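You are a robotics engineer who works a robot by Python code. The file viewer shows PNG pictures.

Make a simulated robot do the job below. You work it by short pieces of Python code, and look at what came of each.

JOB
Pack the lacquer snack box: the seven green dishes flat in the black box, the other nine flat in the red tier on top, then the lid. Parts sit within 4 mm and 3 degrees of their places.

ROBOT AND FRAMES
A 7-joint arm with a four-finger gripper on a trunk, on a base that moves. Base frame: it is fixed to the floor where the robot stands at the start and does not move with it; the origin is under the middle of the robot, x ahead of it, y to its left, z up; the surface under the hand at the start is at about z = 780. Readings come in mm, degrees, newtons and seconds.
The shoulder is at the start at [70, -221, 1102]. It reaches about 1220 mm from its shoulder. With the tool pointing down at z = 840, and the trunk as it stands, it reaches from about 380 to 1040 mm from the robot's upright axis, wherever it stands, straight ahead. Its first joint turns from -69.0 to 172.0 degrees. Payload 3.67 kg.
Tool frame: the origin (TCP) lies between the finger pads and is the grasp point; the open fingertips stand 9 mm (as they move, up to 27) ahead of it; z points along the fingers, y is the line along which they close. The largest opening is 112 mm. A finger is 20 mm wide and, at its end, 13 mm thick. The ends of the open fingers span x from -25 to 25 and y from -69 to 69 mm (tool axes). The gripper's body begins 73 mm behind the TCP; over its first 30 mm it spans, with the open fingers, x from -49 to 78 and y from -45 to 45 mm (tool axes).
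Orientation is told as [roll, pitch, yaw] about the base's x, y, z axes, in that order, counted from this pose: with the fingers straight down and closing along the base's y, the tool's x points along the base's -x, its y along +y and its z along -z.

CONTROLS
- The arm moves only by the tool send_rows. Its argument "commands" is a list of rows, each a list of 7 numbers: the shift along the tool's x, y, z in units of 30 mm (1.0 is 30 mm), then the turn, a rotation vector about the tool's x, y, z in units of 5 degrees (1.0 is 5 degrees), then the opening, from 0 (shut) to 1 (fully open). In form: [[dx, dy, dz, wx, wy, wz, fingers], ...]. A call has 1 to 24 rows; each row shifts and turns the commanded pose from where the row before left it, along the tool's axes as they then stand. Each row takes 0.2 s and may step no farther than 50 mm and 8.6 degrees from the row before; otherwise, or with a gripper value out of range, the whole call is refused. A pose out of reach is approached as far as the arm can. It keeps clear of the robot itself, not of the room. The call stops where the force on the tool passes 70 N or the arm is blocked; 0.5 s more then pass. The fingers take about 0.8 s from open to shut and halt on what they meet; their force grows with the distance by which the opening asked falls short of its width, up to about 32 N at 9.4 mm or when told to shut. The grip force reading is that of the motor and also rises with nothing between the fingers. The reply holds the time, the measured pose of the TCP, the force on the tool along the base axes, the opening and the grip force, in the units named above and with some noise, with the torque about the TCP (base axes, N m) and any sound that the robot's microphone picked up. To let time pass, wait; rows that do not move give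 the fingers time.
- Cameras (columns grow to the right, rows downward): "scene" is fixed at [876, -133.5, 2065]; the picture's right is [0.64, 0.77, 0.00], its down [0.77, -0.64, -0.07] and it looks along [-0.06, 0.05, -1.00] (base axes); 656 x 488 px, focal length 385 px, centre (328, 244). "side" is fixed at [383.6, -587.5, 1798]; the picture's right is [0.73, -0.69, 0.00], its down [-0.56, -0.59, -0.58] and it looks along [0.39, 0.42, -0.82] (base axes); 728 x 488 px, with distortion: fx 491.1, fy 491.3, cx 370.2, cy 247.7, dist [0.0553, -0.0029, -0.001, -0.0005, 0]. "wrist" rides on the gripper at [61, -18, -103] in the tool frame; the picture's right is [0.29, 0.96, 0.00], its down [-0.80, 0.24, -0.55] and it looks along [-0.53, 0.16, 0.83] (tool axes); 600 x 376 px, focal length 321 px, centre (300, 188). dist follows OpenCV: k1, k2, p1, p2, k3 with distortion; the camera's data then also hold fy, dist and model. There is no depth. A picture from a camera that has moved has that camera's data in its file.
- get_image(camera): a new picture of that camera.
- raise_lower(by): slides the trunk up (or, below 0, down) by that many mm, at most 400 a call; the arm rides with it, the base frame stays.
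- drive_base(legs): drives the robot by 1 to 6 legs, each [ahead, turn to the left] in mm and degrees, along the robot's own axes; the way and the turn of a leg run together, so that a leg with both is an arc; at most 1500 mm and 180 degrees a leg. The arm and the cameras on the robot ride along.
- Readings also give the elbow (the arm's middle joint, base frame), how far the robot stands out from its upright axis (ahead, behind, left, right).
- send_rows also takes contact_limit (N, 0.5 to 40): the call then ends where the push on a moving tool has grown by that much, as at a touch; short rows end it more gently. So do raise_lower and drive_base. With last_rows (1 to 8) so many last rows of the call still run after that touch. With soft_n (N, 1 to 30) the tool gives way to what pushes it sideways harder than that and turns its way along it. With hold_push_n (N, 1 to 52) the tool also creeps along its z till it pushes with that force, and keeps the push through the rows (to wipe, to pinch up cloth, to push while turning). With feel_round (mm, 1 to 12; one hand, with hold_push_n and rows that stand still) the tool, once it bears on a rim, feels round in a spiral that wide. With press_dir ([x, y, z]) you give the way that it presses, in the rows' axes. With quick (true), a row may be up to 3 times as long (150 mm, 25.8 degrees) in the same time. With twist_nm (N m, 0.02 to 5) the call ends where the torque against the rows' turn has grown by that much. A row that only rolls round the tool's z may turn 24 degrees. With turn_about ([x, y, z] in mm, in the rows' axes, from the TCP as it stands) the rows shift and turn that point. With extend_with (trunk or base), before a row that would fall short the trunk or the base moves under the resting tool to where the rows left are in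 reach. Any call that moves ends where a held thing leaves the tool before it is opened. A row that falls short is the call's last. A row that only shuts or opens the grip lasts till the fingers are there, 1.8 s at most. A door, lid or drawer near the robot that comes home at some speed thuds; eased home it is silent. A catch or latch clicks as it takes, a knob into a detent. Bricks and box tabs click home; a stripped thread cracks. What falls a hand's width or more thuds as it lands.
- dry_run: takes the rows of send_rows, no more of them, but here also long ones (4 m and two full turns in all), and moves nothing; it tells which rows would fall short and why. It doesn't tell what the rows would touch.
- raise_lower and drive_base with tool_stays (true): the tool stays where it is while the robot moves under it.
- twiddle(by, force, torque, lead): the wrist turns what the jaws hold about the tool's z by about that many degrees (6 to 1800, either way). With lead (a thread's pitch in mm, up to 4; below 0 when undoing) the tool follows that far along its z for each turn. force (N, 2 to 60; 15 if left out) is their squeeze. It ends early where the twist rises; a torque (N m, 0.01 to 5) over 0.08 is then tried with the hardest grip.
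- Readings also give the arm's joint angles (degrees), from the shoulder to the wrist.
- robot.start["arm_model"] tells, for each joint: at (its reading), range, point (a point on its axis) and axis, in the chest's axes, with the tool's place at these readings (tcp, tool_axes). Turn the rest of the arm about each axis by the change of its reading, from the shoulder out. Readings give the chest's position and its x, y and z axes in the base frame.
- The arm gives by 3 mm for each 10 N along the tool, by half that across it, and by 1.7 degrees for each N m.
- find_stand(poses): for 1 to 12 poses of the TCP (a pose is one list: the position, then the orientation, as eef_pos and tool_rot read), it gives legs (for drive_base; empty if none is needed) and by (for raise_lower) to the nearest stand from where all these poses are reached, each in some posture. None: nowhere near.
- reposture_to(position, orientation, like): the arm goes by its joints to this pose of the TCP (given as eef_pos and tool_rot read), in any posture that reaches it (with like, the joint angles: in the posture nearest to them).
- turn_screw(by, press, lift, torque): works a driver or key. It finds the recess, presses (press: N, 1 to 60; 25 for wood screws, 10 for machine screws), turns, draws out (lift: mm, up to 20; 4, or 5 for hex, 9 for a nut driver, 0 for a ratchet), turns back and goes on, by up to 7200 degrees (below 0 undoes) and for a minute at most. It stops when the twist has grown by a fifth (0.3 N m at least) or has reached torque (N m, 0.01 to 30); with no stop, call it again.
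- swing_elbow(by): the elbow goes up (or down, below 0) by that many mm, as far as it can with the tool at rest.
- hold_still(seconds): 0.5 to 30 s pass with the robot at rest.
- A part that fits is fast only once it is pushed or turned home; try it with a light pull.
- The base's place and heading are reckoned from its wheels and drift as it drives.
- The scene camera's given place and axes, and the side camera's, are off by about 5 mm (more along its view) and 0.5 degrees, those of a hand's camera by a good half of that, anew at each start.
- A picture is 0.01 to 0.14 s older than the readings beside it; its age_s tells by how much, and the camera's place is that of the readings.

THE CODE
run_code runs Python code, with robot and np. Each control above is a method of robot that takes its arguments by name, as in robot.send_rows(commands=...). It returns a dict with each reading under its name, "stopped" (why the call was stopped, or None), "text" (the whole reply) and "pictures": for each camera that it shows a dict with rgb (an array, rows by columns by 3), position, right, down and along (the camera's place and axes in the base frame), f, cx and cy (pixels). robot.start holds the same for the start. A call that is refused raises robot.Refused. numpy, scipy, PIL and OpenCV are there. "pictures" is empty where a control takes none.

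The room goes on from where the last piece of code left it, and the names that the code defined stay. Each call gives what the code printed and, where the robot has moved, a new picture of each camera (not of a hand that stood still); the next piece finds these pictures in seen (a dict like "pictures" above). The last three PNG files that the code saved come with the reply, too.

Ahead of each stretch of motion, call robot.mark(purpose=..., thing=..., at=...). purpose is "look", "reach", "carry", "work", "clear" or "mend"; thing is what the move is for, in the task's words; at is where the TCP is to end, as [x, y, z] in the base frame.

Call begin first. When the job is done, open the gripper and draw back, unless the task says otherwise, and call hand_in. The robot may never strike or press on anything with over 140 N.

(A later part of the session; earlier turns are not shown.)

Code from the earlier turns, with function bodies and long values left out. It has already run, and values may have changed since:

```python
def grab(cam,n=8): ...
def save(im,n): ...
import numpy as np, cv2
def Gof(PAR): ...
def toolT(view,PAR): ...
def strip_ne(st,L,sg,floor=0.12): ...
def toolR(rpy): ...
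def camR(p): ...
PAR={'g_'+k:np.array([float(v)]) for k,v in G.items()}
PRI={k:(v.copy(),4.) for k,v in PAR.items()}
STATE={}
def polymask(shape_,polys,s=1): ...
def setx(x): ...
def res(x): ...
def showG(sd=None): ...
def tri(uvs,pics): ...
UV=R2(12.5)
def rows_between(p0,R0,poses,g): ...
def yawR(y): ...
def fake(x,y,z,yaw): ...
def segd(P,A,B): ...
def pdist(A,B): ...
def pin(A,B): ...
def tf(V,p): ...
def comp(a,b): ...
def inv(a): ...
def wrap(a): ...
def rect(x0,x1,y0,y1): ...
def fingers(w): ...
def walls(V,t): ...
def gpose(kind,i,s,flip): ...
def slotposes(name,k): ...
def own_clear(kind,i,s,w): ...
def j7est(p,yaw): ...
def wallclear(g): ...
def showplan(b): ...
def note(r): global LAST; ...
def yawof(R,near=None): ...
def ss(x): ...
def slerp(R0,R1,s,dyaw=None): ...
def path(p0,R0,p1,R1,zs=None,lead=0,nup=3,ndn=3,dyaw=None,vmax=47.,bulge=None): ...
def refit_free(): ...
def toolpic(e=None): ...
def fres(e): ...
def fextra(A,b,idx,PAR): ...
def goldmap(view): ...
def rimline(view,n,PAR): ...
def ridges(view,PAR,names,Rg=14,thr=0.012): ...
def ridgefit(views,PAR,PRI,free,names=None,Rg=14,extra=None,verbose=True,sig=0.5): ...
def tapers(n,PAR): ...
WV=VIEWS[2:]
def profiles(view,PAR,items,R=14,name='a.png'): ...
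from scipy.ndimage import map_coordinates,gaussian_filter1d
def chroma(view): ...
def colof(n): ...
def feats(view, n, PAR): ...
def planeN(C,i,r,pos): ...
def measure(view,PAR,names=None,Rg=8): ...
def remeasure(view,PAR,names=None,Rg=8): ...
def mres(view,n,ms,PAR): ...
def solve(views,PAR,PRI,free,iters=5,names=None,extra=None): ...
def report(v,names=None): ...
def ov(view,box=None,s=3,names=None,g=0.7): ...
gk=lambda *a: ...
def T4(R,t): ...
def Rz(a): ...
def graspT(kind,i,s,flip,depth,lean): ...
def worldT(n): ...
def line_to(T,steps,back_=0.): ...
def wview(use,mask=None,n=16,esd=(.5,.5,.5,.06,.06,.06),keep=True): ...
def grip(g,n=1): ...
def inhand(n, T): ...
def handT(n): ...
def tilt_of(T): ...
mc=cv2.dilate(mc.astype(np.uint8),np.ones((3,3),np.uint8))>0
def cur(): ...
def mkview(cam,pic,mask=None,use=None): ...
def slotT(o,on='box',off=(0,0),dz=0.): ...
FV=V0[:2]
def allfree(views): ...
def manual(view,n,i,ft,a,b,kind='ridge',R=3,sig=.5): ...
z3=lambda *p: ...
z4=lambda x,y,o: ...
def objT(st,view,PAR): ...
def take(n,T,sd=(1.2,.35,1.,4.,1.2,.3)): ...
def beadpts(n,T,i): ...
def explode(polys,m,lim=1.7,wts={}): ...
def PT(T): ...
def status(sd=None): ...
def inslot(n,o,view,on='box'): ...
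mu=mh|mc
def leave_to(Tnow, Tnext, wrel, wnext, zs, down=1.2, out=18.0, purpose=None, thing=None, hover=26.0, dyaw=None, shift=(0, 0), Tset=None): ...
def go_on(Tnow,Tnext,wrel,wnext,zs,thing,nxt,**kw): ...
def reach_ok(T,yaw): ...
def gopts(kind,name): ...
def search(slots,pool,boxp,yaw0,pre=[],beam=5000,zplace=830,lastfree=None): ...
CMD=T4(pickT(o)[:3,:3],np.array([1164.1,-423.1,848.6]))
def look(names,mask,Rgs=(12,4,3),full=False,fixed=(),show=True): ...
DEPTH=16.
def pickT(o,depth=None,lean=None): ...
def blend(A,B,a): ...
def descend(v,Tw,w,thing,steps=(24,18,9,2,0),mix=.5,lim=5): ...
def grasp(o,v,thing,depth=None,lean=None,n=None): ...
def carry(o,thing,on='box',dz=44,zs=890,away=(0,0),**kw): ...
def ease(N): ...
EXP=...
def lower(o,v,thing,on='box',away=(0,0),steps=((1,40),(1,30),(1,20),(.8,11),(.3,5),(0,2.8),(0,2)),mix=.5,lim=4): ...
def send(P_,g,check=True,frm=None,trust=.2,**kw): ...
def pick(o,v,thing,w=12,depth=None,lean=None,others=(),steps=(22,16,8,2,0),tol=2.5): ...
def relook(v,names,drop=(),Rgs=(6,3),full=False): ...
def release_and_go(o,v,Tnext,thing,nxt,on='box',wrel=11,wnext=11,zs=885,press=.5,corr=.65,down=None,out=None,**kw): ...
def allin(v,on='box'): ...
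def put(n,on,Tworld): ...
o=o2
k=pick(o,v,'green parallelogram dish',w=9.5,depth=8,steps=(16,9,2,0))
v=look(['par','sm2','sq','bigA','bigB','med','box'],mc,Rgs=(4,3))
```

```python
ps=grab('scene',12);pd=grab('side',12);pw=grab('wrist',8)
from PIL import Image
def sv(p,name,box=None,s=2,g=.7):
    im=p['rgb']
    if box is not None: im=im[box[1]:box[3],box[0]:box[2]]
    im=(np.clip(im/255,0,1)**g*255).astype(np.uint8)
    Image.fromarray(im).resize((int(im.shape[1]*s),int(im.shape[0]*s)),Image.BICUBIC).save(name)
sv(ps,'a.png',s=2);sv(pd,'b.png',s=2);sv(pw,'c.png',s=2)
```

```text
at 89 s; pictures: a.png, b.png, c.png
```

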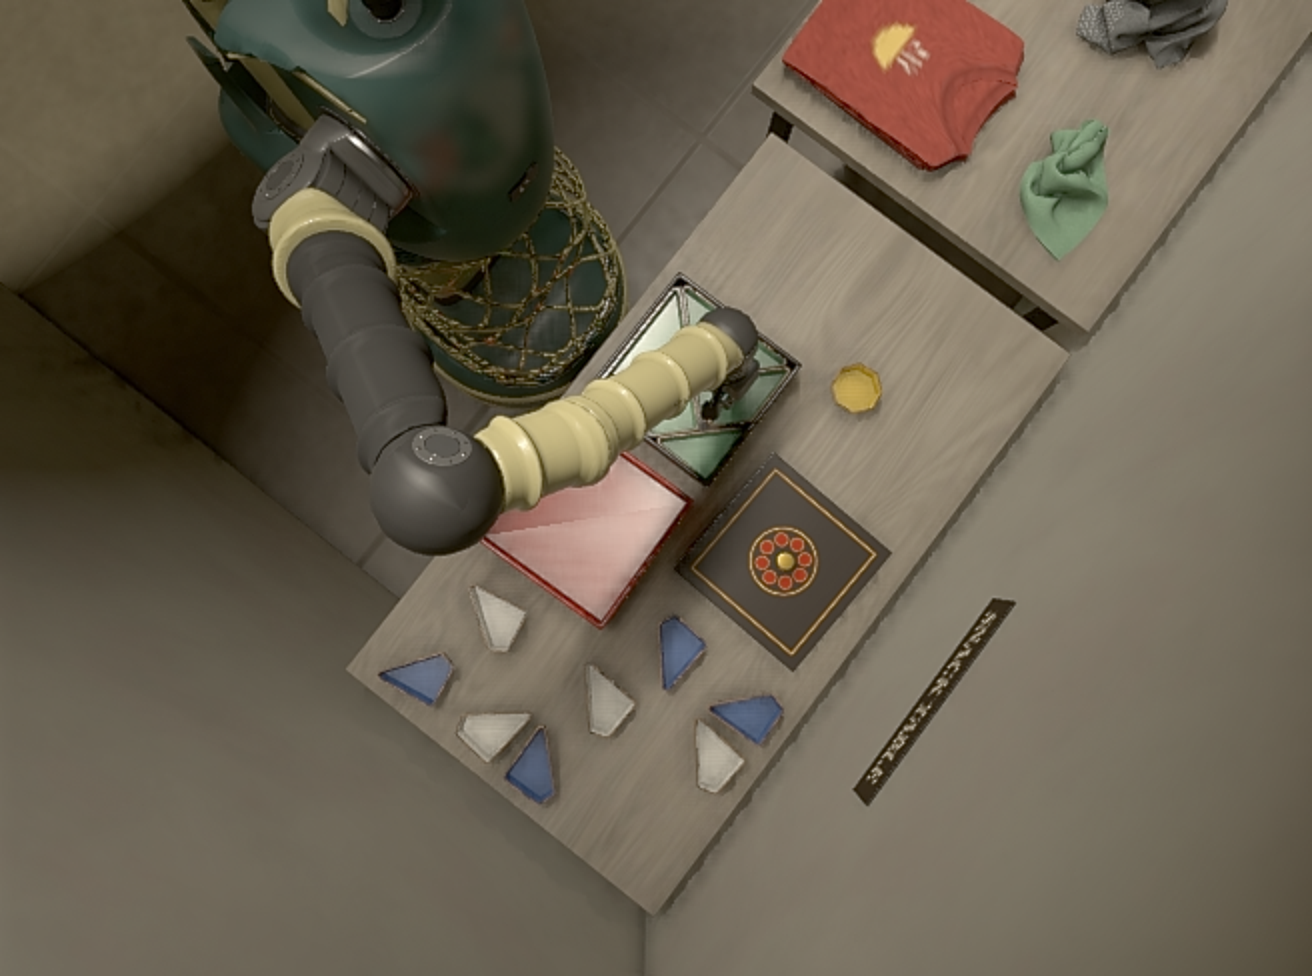

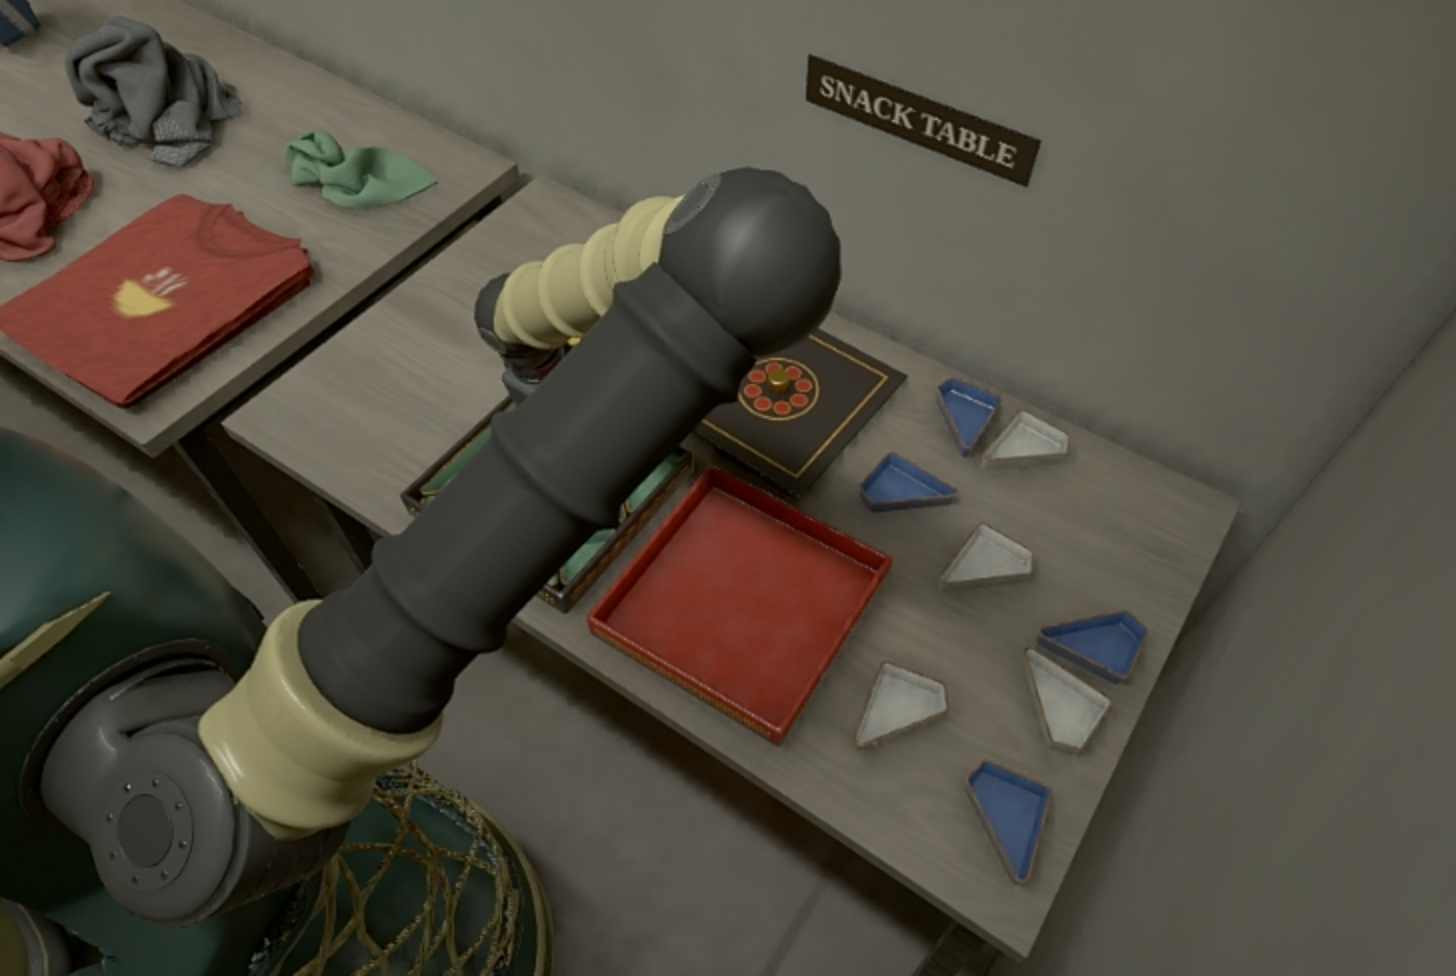

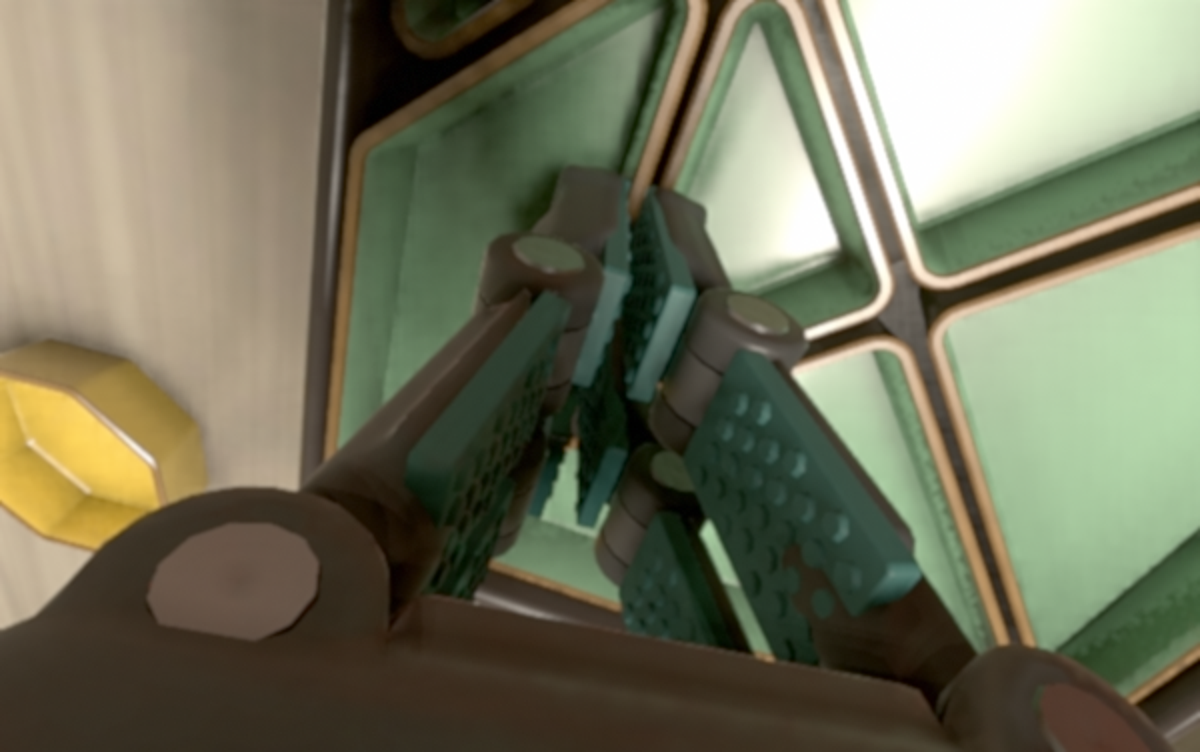

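```python
def release(o,v,thing,on='box',wrel=11,press=.5,corr=.65,down=None,out=None):
    Tt=T4(*toolT(v,PAR));n=o['dish'];Tn=Tt@handT(n);Ts=slotT(o,on,off=EXP[o['slot']])
    sh=(Ts[:2,3]-Tn[:2,3])*corr;sh=sh if np.linalg.norm(sh)>.3 else sh*0
    dy=wrap(np.degrees(np.arctan2(Ts[1,0],Ts[0,0])-np.arctan2(Tn[1,0],Tn[0,0])))*corr;dy=dy if abs(dy)>.12 else 0
    dn=Tn[2,3]-Ts[2,3]+press if down is None else down
    M=T4(Rz(dy),Tn[:3,3]-Rz(dy)@Tn[:3,3]+[*sh,-dn]);put(n,on,M@Tn);print('shift',sh.round(2),'turn',round(dy,2),'down',round(dn,2))
    p,R=PT(M@CMD);P_=[(p,R),(p,R),(p,R),(p-R[:,2]*(out or DEPTH+4),R)];g=[0,wrel/112,wrel/112,wrel/112]
    robot.mark(purpose='clear',thing=thing,at=P_[-1][0].round(1).tolist())
    return send(P_,g,check=False,trust=.1)
r=release(o,v,'green parallelogram dish',wrel=9.5,down=.5,out=16)
print(r['text'])
v=look(['par','sm2','bigB','bigA','med'],mu,Rgs=(8,4,3));allin(v)
save(ov(v,s=2),'a.png')
```

```text
shift [ 0.56 -0.78] turn 0 down 0.5
t 90.7 stop None eef [758.9, 123.8, 858.1] [-9.0, -0.4, 102.5] | via cam [757.6 123.  859.4] [ -8.96  -0.3  102.47] | F [0.6, -1.1, 0.4] T [0.0, 0.04, -0.02] w 10.0 g 0.0 J [127.8, 21.6, 44.1, 123.3, -82.7, -47.9, -1.8]
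   err [-0.6 -0.1 -0.9] [-0.07  0.09  0.05] elbow uv [ 638. -403.] 1380.7
time: 90.7
eef_pos: [758.9, 123.8, 858.1]
tool_rot: [-9.0, -0.4, 102.5]
force: [0.6, -1.1, 0.4]
torque: [0.0, 0.04, -0.02]
width: 10.0
grip_force: 0.0
joint angles: [127.8, 21.6, 44.1, 123.3, -82.7, -47.9, -1.8]
elbow: [709.6, -255.3, 1380.7]
joints allow a turn about the tool's z of: [240.0, -170.0]
trunk travel left (down, up): [-551.0, 289.0]
robot x, y, heading: [158.9, 21.4, 12.8]
stands out: [639.0, 280.0, 300.0, 480.0]
chest position: [156.9, 16.5, 1101.8]
chest axes: [[0.9749, 0.2224, -0.0004], [-0.2224, 0.9749, 0.0003], [0.0004, -0.0002, 1.0]]
wrist par.0(0.3,0.4) par.1(0.7,-0.2) par.2(0.5,-0.1) sm2.0(0.3,-0.3) bigB.1(-0.1,-0.1) bigA.0(0.4,0.4) bigA.1(1.7,1.5) bigA.2(0.2,0.8) med.0(0.5,-0.0)
e [ 0.7  -0.09  0.12  0.04  0.05  0.06] {'par': ([787.04, 145.3, -77.15], [0.14, 0.19, 0.15]), 'sm2': ([745.39, 104.48, 101.8], [0.24, 0.98, 0.27]), 'bigB': ([687.5, 176.0, -167.37], [0.05, 0.04, 0.05]), 'bigA': ([625.88, 78.97, -77.58], [0.06, 0.07, 0.06]), 'med': ([801.68, 33.55, -122.73], [0.05, 0.06, 0.04])}
bigB off [-0.11  1.79] yaw 0.07 z 8.0 tilt [-0.  0.] want [-0.3  1. ]
med off [-0.45 -0.44] yaw -0.29 z 8.0 tilt [-0.  0.] want [ 0.9 -0.9]
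sm1 off [-1.32  0.13] yaw 0.1 z 8.0 tilt [-0.  0.] want [-0.7 -0.9]
bigA off [-0.54  1.3 ] yaw -0.14 z 8.0 tilt [-0.  0.] want [-0.7  0.1]
sq off [ 0.27 -0.92] yaw 0.37 z 8.0 tilt [-0.  0.] want [0. 0.]
sm2 off [0.43 0.22] yaw -0.76 z 8.0 tilt [-0.  0.] want [-0.2  0.2]
par off [-0.55  0.69] yaw 0.3 z 8.0 tilt [-0.  0.] want [0.4 0.3]
at 91 s; pictures: scene, wrist, side, a.png
```

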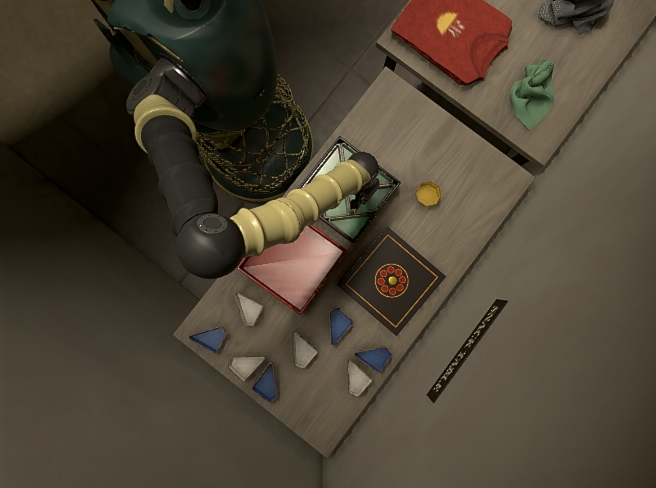

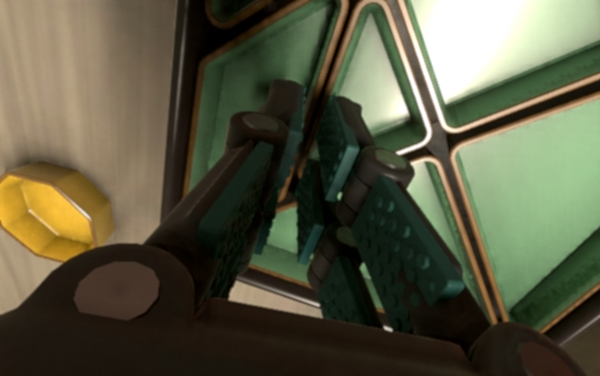

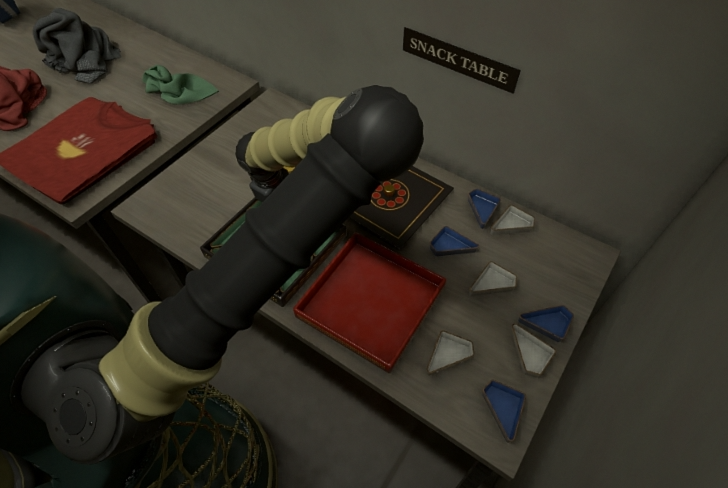

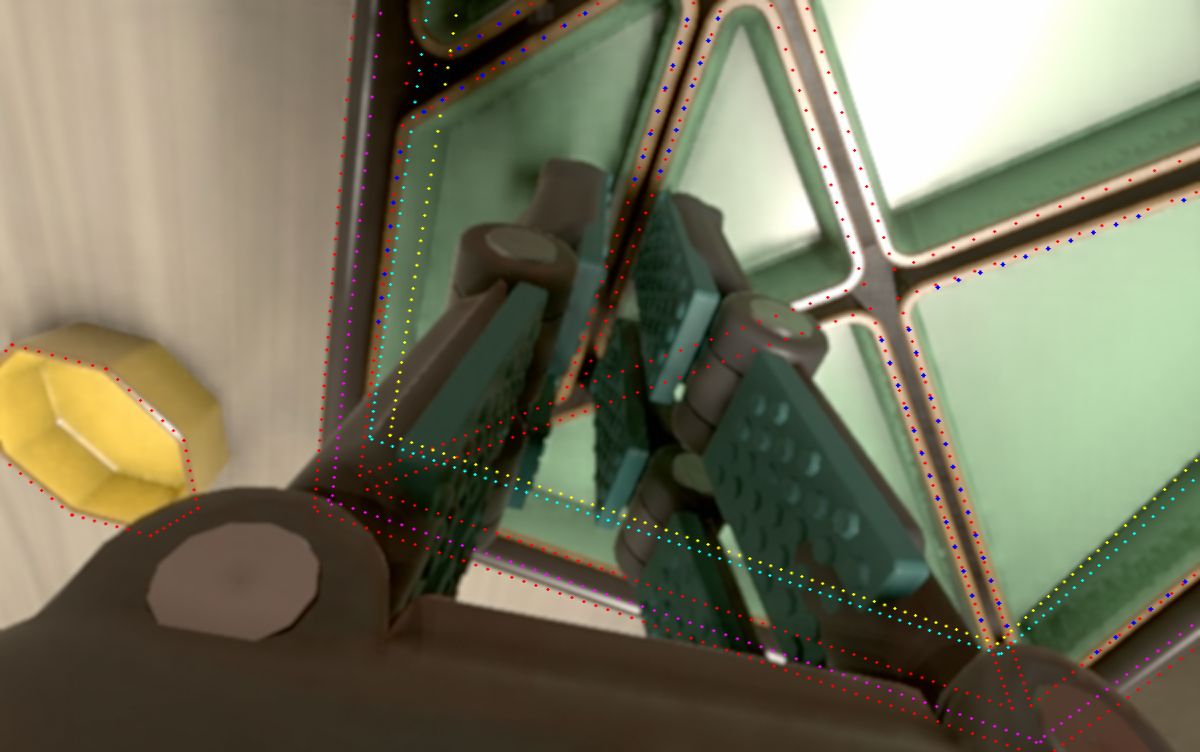

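```python
G=Gof(PAR)
for i,w in enumerate(WV):
    R,t=toolT(w,PAR)
    print(i,(t[:2]@UV).round(),t[2].round(),round(yawof(R),0) if callable(yawof) else '', w.get('use'), sorted({(m['i'],m['ft']) for m in w.get('M',[]) if m['n']=='tier'}))
for u in FV: print(u['cam'],sorted({(m['i'],m['ft']) for m in u.get('M',[]) if m['n']=='tier'}))
print(feats(WV[-1],'tier',PAR)[:2] if isinstance(feats(WV[-1],'tier',PAR),list) else feats(WV[-1],'tier',PAR))
print(WV[-1].keys())
```

```text
0 [531.  71.] 1095.0 0.0 ['bigA', 'bigB', 'par', 'sm1', 'oct', 'box'] []
1 [662. 171.] 1095.0 13.0 ['bigA', 'bigB', 'par', 'sm1', 'sm2', 'oct', 'box'] []
2 [783. 158.] 865.0 -35.0 ['bigB', 'par', 'box', 'sm1'] []
3 [783. 158.] 822.0 -35.0 ['bigB', 'par', 'box', 'sm1'] []
4 [751. -14.] 868.0 57.0 ['bigB', 'box', 'bigA', 'lid'] []
5 [753. -16.] 831.0 58.0 ['bigB', 'box', 'bigA'] []
6 [752. -16.] 831.0 57.0 ['bigB', 'box', 'bigA'] []
7 [1042. -662.] 849.0 8.0 ['med', 'w1', 'b1'] []
8 [1047. -673.] 818.0 8.0 ['med', 'w1'] []
9 [ 769. -117.] 870.0 57.0 ['med', 'bigB', 'box'] []
10 [ 770. -122.] 830.0 57.0 ['med', 'bigB', 'box'] []
11 [1039.  309.] 845.0 67.0 ['sm1', 'sm2', 'par'] []
12 [1039.  310.] 820.0 67.0 ['sm1', 'par'] []
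13 [ 650. -121.] 871.0 147.0 ['sm1', 'med', 'bigB', 'box'] []
14 [ 650. -123.] 831.0 147.0 ['sm1', 'bigB', 'box'] []
15 [658. 171.] 846.0 60.0 ['bigA', 'box', 'par'] []
16 [656. 172.] 817.0 60.0 ['bigA'] []
17 [675. -94.] 870.0 58.0 ['bigA', 'sm1', 'bigB', 'box', 'med'] []
18 [673. -93.] 828.0 57.0 ['bigA', 'sm1', 'bigB', 'med', 'box'] []
19 [1104.    7.] 844.0 112.0 ['sq', 'oct', 'sm2', 'par'] []
20 [1103.    6.] 817.0 112.0 ['sq'] []
21 [738. -91.] 868.0 147.0 ['sq', 'bigA', 'sm1', 'bigB', 'med', 'box'] []
22 [739. -91.] 828.0 148.0 ['sq', 'bigA', 'sm1', 'bigB', 'med', 'box'] []
23 [1088.  160.] 845.0 110.0 ['sm2', 'oct', 'par'] []
24 [1085.  160.] 820.0 111.0 ['sm2', 'oct'] []
25 [770. -60.] 869.0 103.0 ['sm2', 'sq', 'bigA', 'sm1', 'bigB', 'med', 'box'] []
26 [770. -60.] 830.0 102.0 ['sm2', 'sq', 'bigA', 'sm1', 'bigB', 'med', 'box'] []
27 [887. 240.] 846.0 107.0 ['par', 'oct'] []
28 [889. 242.] 825.0 107.0 ['par'] []
29 [771. -43.] 876.0 102.0 ['par', 'sm2', 'sq', 'bigA', 'bigB', 'med', 'box'] []
30 [770. -42.] 844.0 102.0 ['par', 'sm2', 'sq', 'bigA', 'bigB', 'med', 'box'] []
31 [768. -44.] 859.0 103.0 ['par', 'sm2', 'bigB', 'bigA', 'med'] []
scene [(0, 'OT'), (2, 'OT'), (3, 'OT')]
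side [(1, 'OT'), (2, 'OT')]
{'OT': (array([[ 676.11979558, -340.0855892 ,  826.67186732],
       [ 919.82242624, -277.02109774,  826.67186732],
       [ 856.75793478,  -33.31846708,  826.67186732],
       [ 613.05530412,  -96.38295854,  826.67186732]]), np.float64(1.5)), 'OB': (array([[ 675.76100246, -340.69490644,  787.25747165],
       [ 920.43174348, -277.37989085,  787.25747165],
       [ 857.1167279 ,  -32.70914984,  787.25747165],
       [ 612.44598688,  -96.02416542,  787.25747165]]), 1.0), 'IT': (array([[ 677.67191326, -337.44971908,  826.67186732],
       [ 917.18655612, -275.46898006,  826.67186732],
       [ 855.2058171 ,  -35.95433719,  826.67186732],
       [ 615.69117424,  -97.93507621,  826.67186732]]), np.float64(-1.5)), 'HO': (array([[ 675.63542487, -340.90816747,  827.97186732],
       [ 920.64500452, -277.50546845,  827.97186732],
       [ 857.24230549,  -32.4958888 ,  827.97186732],
       [ 612.23272585,  -95.89858783,  827.97186732]]), 0.0), 'HI': (array([[ 678.15628397, -336.6271408 ,  827.97186732],
       [ 916.36397785, -274.98460935,  827.97186732],
       [ 854.72144639,  -36.77691547,  827.97186732],
       [ 616.51375251,  -98.41944692,  827.97186732]]), 0.0), 'HB': (array([[ 680.51829978, -332.61586835,  788.77139019],
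       [ 912.3527054 , -272.62259354,  788.77139019],
       [ 852.35943059,  -40.78818792,  788.77139019],
       [ 620.52502497, -100.78146273,  788.77139019]]), 0.0), 'IB': (array([[ 681.52292051, -330.90978008,  788.77139019],
       [ 910.64661713, -271.61797281,  788.77139019],
       [ 851.35480986,  -42.49427619,  788.77139019],
       [ 622.23111324, -101.78608346,  788.77139019]]), 0.0)}
dict_keys(['cam', 'pic', 'state', 'mask', 'use', 'Rt', 'tt', 'ekey', '_ch', 'M'])
at 91 s; pictures: none, as the robot has not moved
```

```python
vs=mkview('side',grab('side',16),None,use=['tier','lid','w4','b2','w2'])
save(ov(vs,box=(280,220,460,380),s=7,names=['tier']),'a.png')
save(ov(WV[21],s=2,names=['tier','lid']),'b.png')
save(ov(WV[9],s=2,names=['tier','lid']),'c.png')
```

```text
at 91 s; pictures: a.png, b.png, c.png
```

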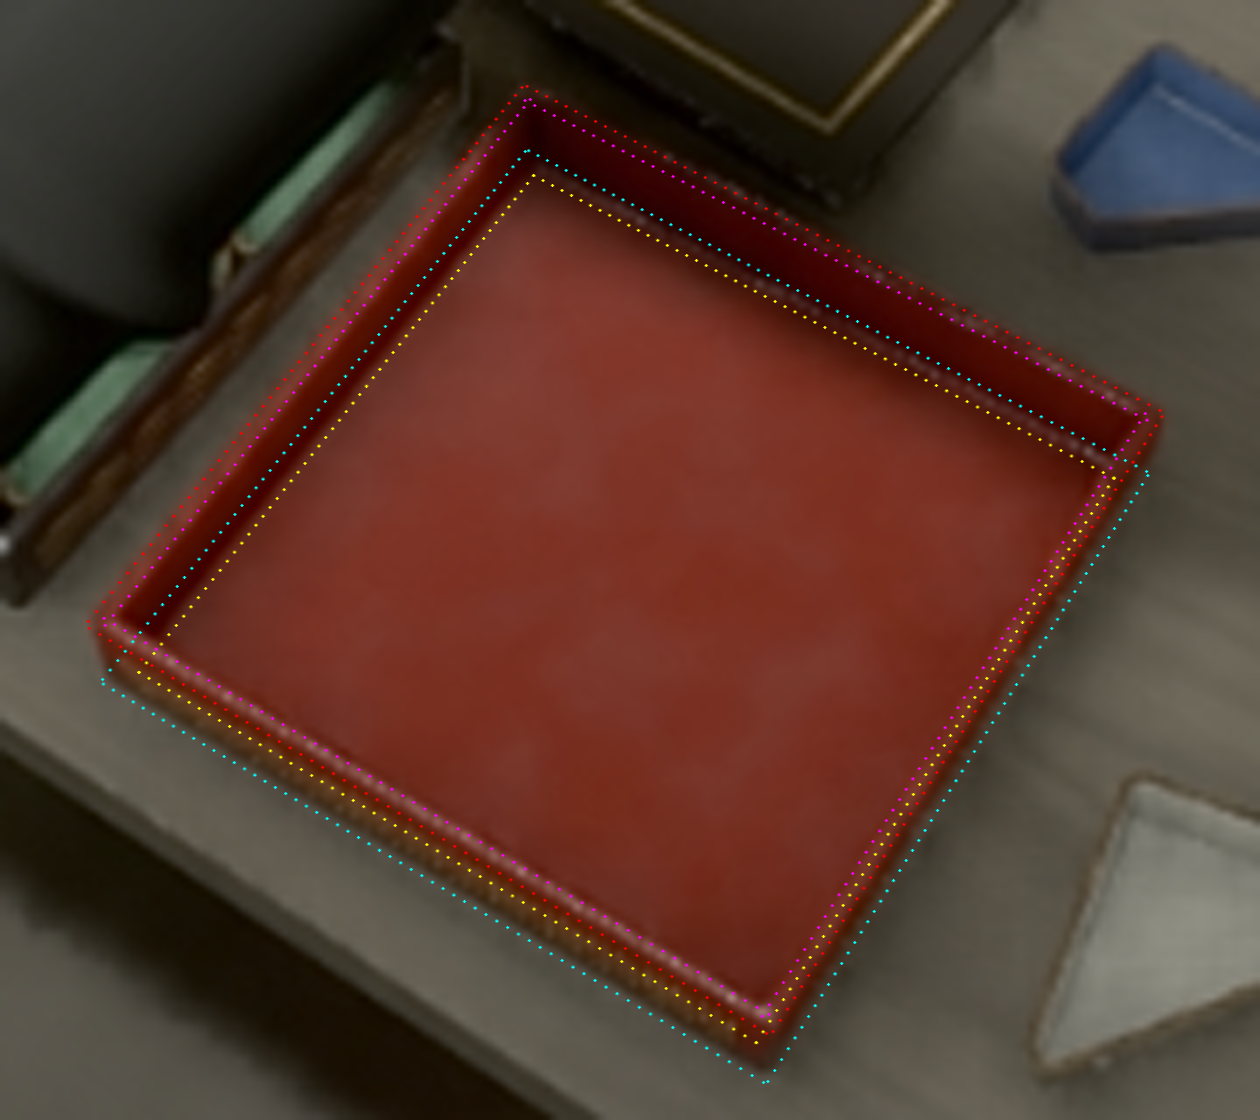

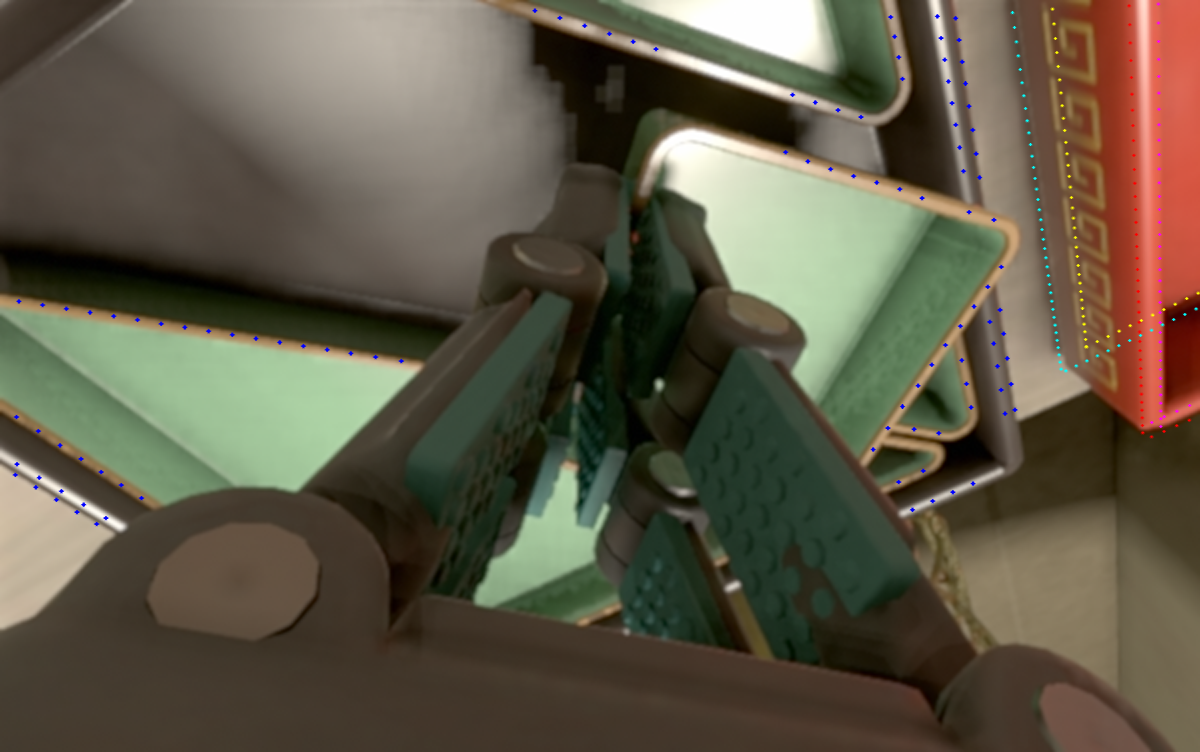

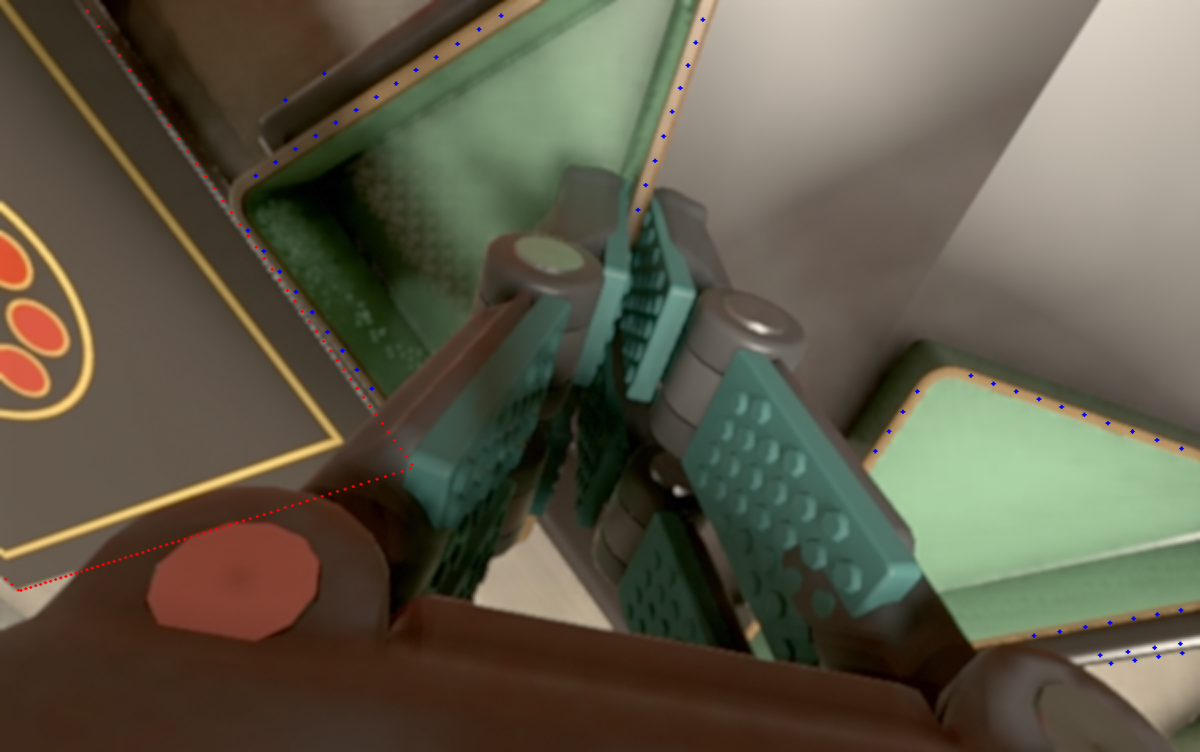

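```python
OT_=dict(dish='tier',side=1,s=0.,flip=0)
TD=28
Tw=pickT(OT_,TD,1e-6);print(Tw.round(2))
Q=path(*PT(CMD),Tw[:3,3]-Tw[:3,2]*50,Tw[:3,:3],zs=886,lead=1,nup=2)
gq=[(10+(14-10)*ss((i-1)/max(len(Q)*.5,1)))/112 for i in range(len(Q))]
robot.mark(purpose='reach',thing='red tier',at=Tw[:3,3].round(1).tolist())
r=send(Q,gq,trust=.1)
v=wview(['tier','lid'],mu,esd=(.6,.6,.6,.06,.06,.06))
save(ov(v,s=2,names=['tier','lid','box']),'a.png')
```

```text
[[ 2.5000e-01 -9.7000e-01 -0.0000e+00  8.8724e+02]
 [-9.7000e-01 -2.5000e-01 -0.0000e+00 -1.5544e+02]
 [ 0.0000e+00  0.0000e+00 -1.0000e+00  8.2717e+02]
 [ 0.0000e+00  0.0000e+00  0.0000e+00  1.0000e+00]]
t 94.0 stop None eef [888.2, -152.5, 875.1] [-0.1, -0.1, 104.6] | via cam [ 888.6 -154.2  877.3] [ 6.0000e-02 -2.0000e-01  1.0459e+02] | F [-0.9, -0.1, -0.3] T [-0.01, 0.03, 0.02] w 13.9 g 0.0 J [132.3, 50.3, 33.8, 112.8, -72.2, -62.0, -46.7]
   err [ 1.2  2.1 -1. ] [0.17 0.11 0.08] elbow uv [ 511. -623.] 1313.2
at 94 s; pictures: scene, wrist, side, a.png
```

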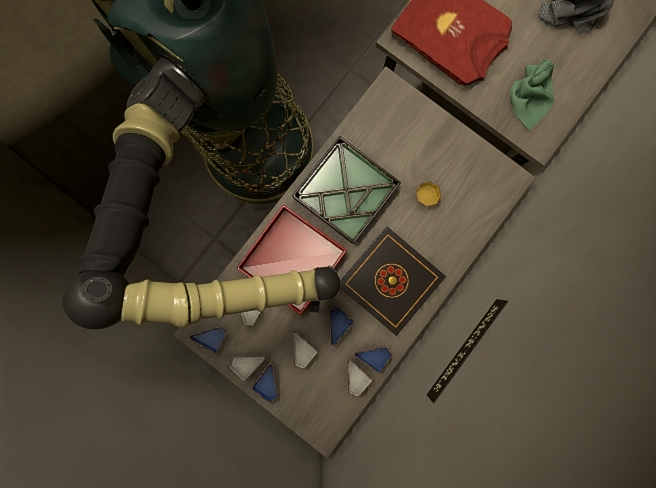

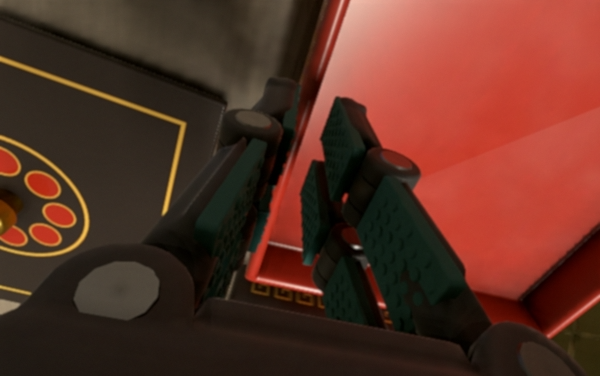

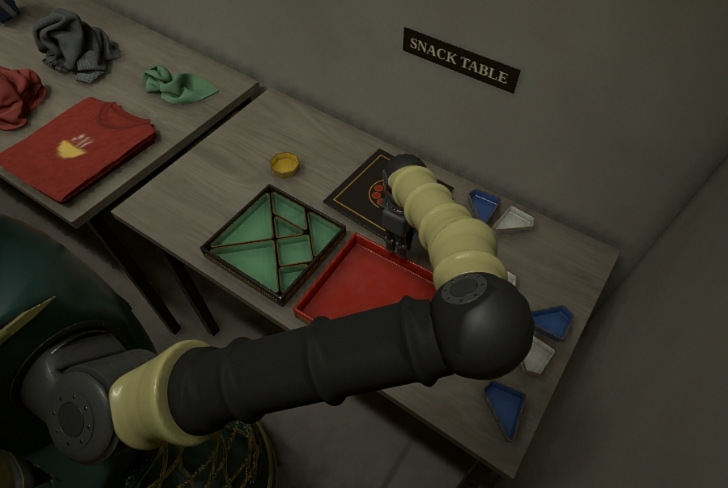

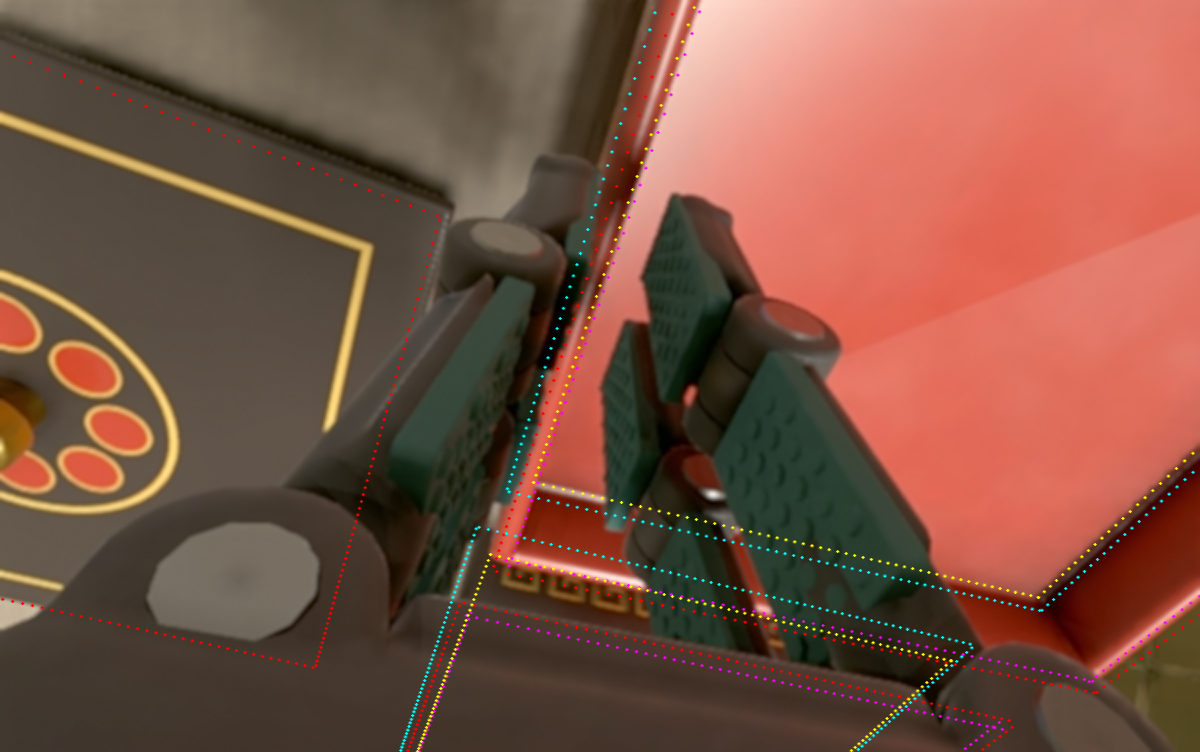

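```python
np.set_printoptions(suppress=True,linewidth=170)
vsc=mkview('scene',grab('scene',24),None,use=['box','tier','lid']);vsd=mkview('side',grab('side',24),None,use=['box','tier'])
sv(vsc['pic'],'a.png',box=(285,128,410,253),s=8,g=.6);sv(vsd['pic'],'b.png',box=(190,175,360,315),s=7,g=.55)
remeasure(v,PAR,Rg=8);report(v)
print([(m['n'],m['i'],m['ft'],len(m['q']),round(m['sig'],2)) for m in v['M']])
save(ov(v,box=(200,0,600,376),s=3,names=['tier']),'c.png')
```

```text
wrist tier.1OB(2.2,2.1) tier.3OT(4.5,4.6) tier.3HI(5.0,5.5) lid.2OT(0.4)
[('tier', 1, 'OB', 5, np.float64(1.17)), ('tier', 3, 'OT', 4, np.float64(0.62)), ('tier', 3, 'HI', 4, np.float64(2.01)), ('lid', 2, 'OT', 1, np.float64(0.44))]
at 94 s; pictures: a.png, b.png, c.png
```

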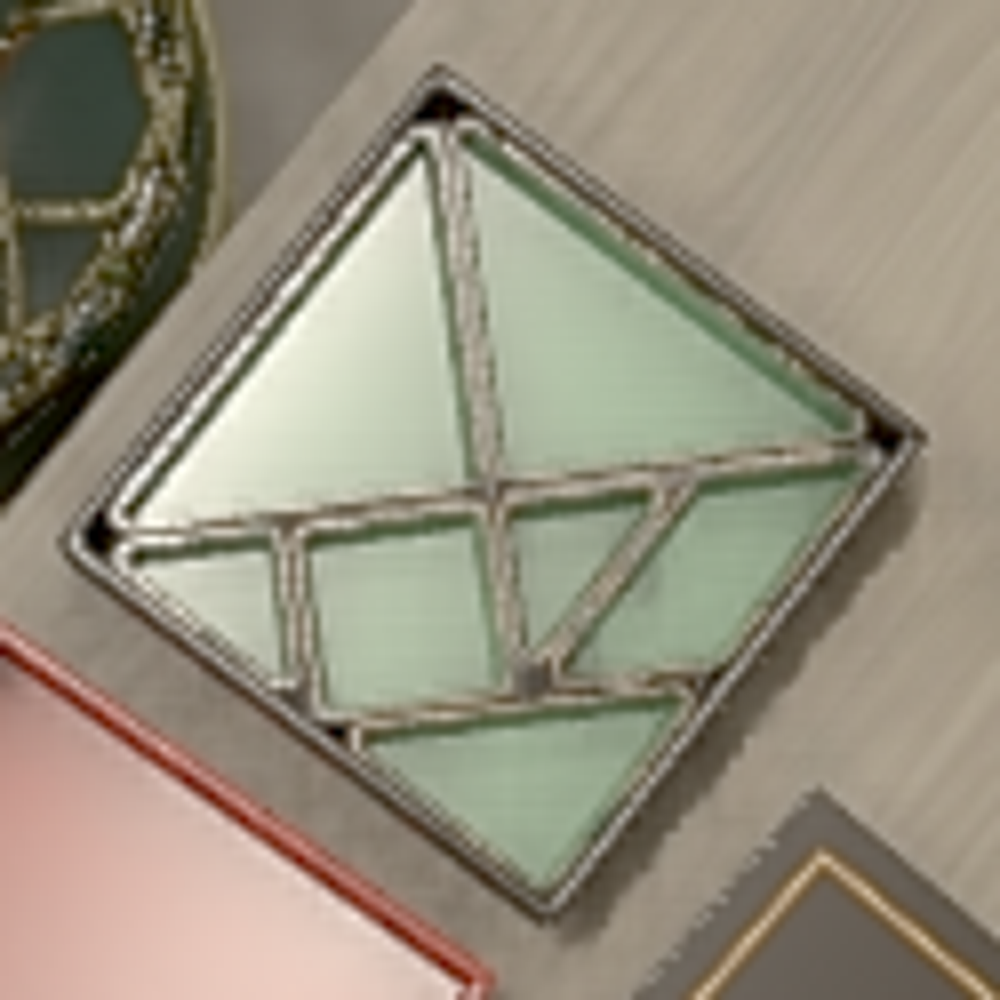

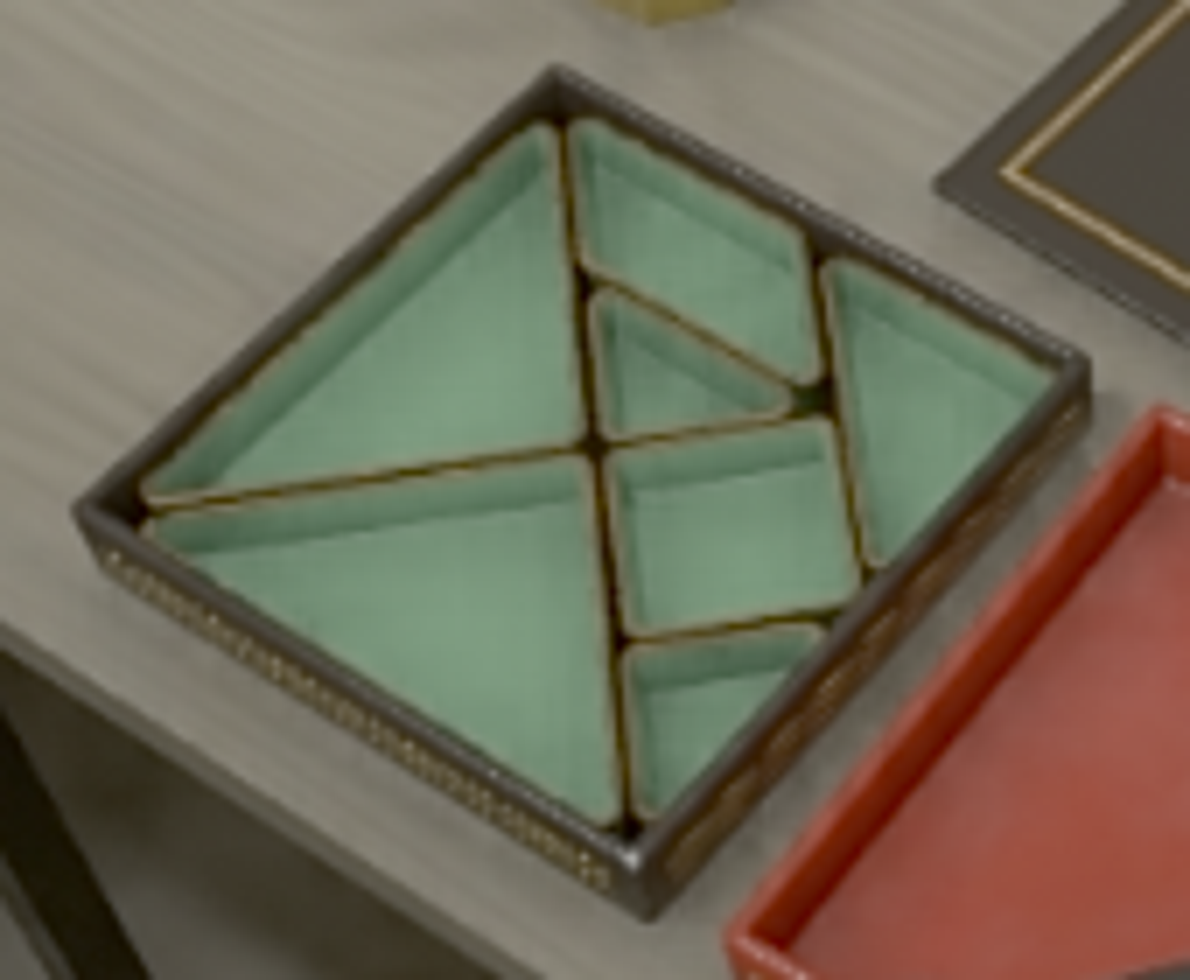

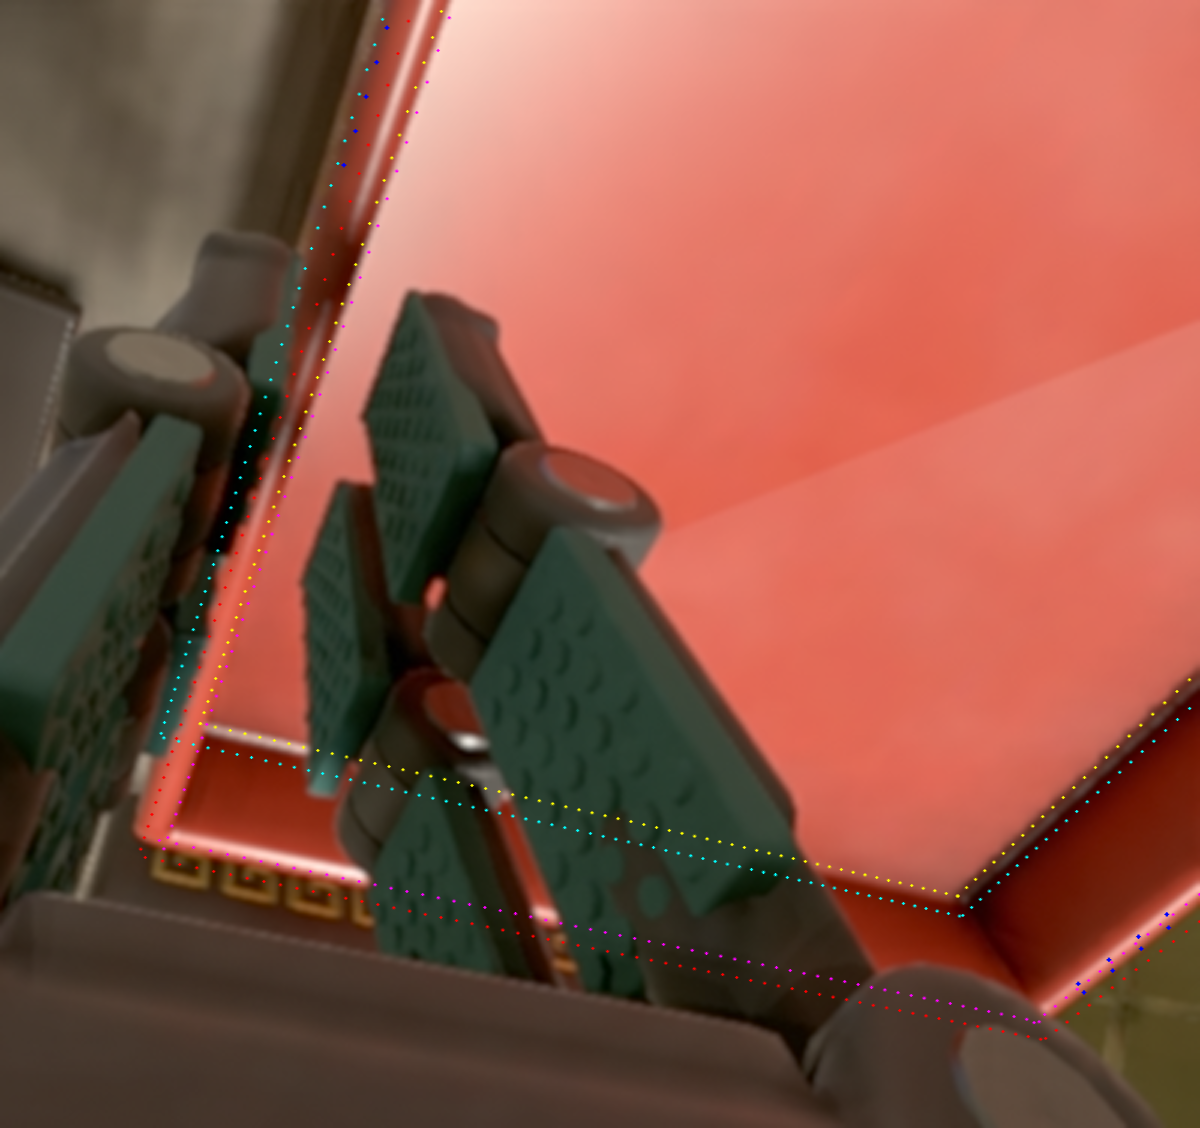

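```python
def medge(view,n,i,ft,a,b,w=(1,1,1),R=3,sig=.4,sign=0,step=18,lin=True):
    a,b=np.array(a,float),np.array(b,float);L=np.linalg.norm(b-a);e=(b-a)/L;nn=np.array([-e[1],e[0]]);im=(view['pic']['rgb']/255.);im=(im if not lin else im)@np.array(w,float);pts=[];K=max(2,int(L/step))
    for s_ in np.array_split(np.arange(1,L-1),K):
        offs=np.arange(-R-1.5,R+1.51,.1);Pq=a+s_[:,None,None]*e+offs[None,:,None]*nn;pr=map_coordinates(im,[Pq[...,1]-.5,Pq[...,0]-.5],order=3,mode='nearest').mean(0)
        g=np.gradient(gaussian_filter1d(pr,3,mode='nearest'));g=np.abs(g) if sign==0 else g*sign;g[np.abs(offs)>R]=-1
        pts.append(a+s_.mean()*e+offs[np.argmax(g)]*nn)
    view['M']=[m for m in view.get('M',[]) if (m['n'],m['i'],m['ft'])!=(n,i,ft)]+[dict(n=n,i=i,ft=ft,q=np.array(pts),off=0,sig=sig*np.sqrt((K+2)/2.5),man=True)]
    return np.array(pts)
def cp(X,Y,box=(200,0),s=3): return (box[0]+X/s,box[1]+Y/s)
v['M']=[]
medge(v,'tier',1,'IT',cp(447,5),cp(300,410),w=(0,1,1),R=2.5)
medge(v,'tier',2,'OT',cp(175,847),cp(360,886),w=(1,0,0),R=2.5)
medge(v,'tier',3,'OT',cp(1075,1003),cp(1195,908),w=(1,-.3,0),R=2.5)
medge(v,'tier',1,'OB',cp(378,5),cp(305,235),w=(1,-1,0),R=3,sig=1.)
for u in (vsc,vsd):
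    u['use']=['tier','box'];remeasure(u,PAR,Rg=3)
FV2=[vsc,vsd]
sd=solve(FV+FV2+WV,PAR,PRI,[v['ekey'],'tier_0','g_Hr'],iters=6,names=['tier'])
print(PAR['tier_0'],sd['tier_0'],PAR['g_Hr'],sd['g_Hr'],PAR[v['ekey']].round(2))
for u in FV+FV2+[v]: report(u,names=['tier','box'])
save(ov(v,box=(200,0,600,376),s=3,names=['tier']),'c.png')
```

```text
[ 766.81079292 -186.6069568    14.14285196] [0.44911637 0.48425649 0.24824508] [43.6457161] [0.63646077] [-0.28  0.68  0.52  0.02 -0.01 -0.01]
scene tier.0OT(-0.4,-0.2) tier.2OT(-0.6,0.0) tier.3OT(-0.6,-0.1)
side box.1OT(-0.1,0.1) box.2OT(-0.0,-0.3) tier.1OT(-0.7,-0.2) tier.2OT(-0.6,-0.2)
scene tier.2OT(-0.6,0.0) tier.3OT(-0.6,-0.2) box.2OT(-0.5,-1.1) box.3OT(-0.8,-1.1)
side tier.1OT(-0.5,-0.3) tier.2OT(-0.6,-0.2) box.0OB(0.6,0.5) box.1OT(-0.1,0.1) box.2OT(-0.1,-0.4) box.3OB(-0.1,-0.1)
wrist tier.1IT(-0.2,-0.2) tier.2OT(0.1,1.9) tier.3OT(-0.2,-0.0) tier.1OB(0.4,-3.9)
at 94 s; pictures: c.png
```

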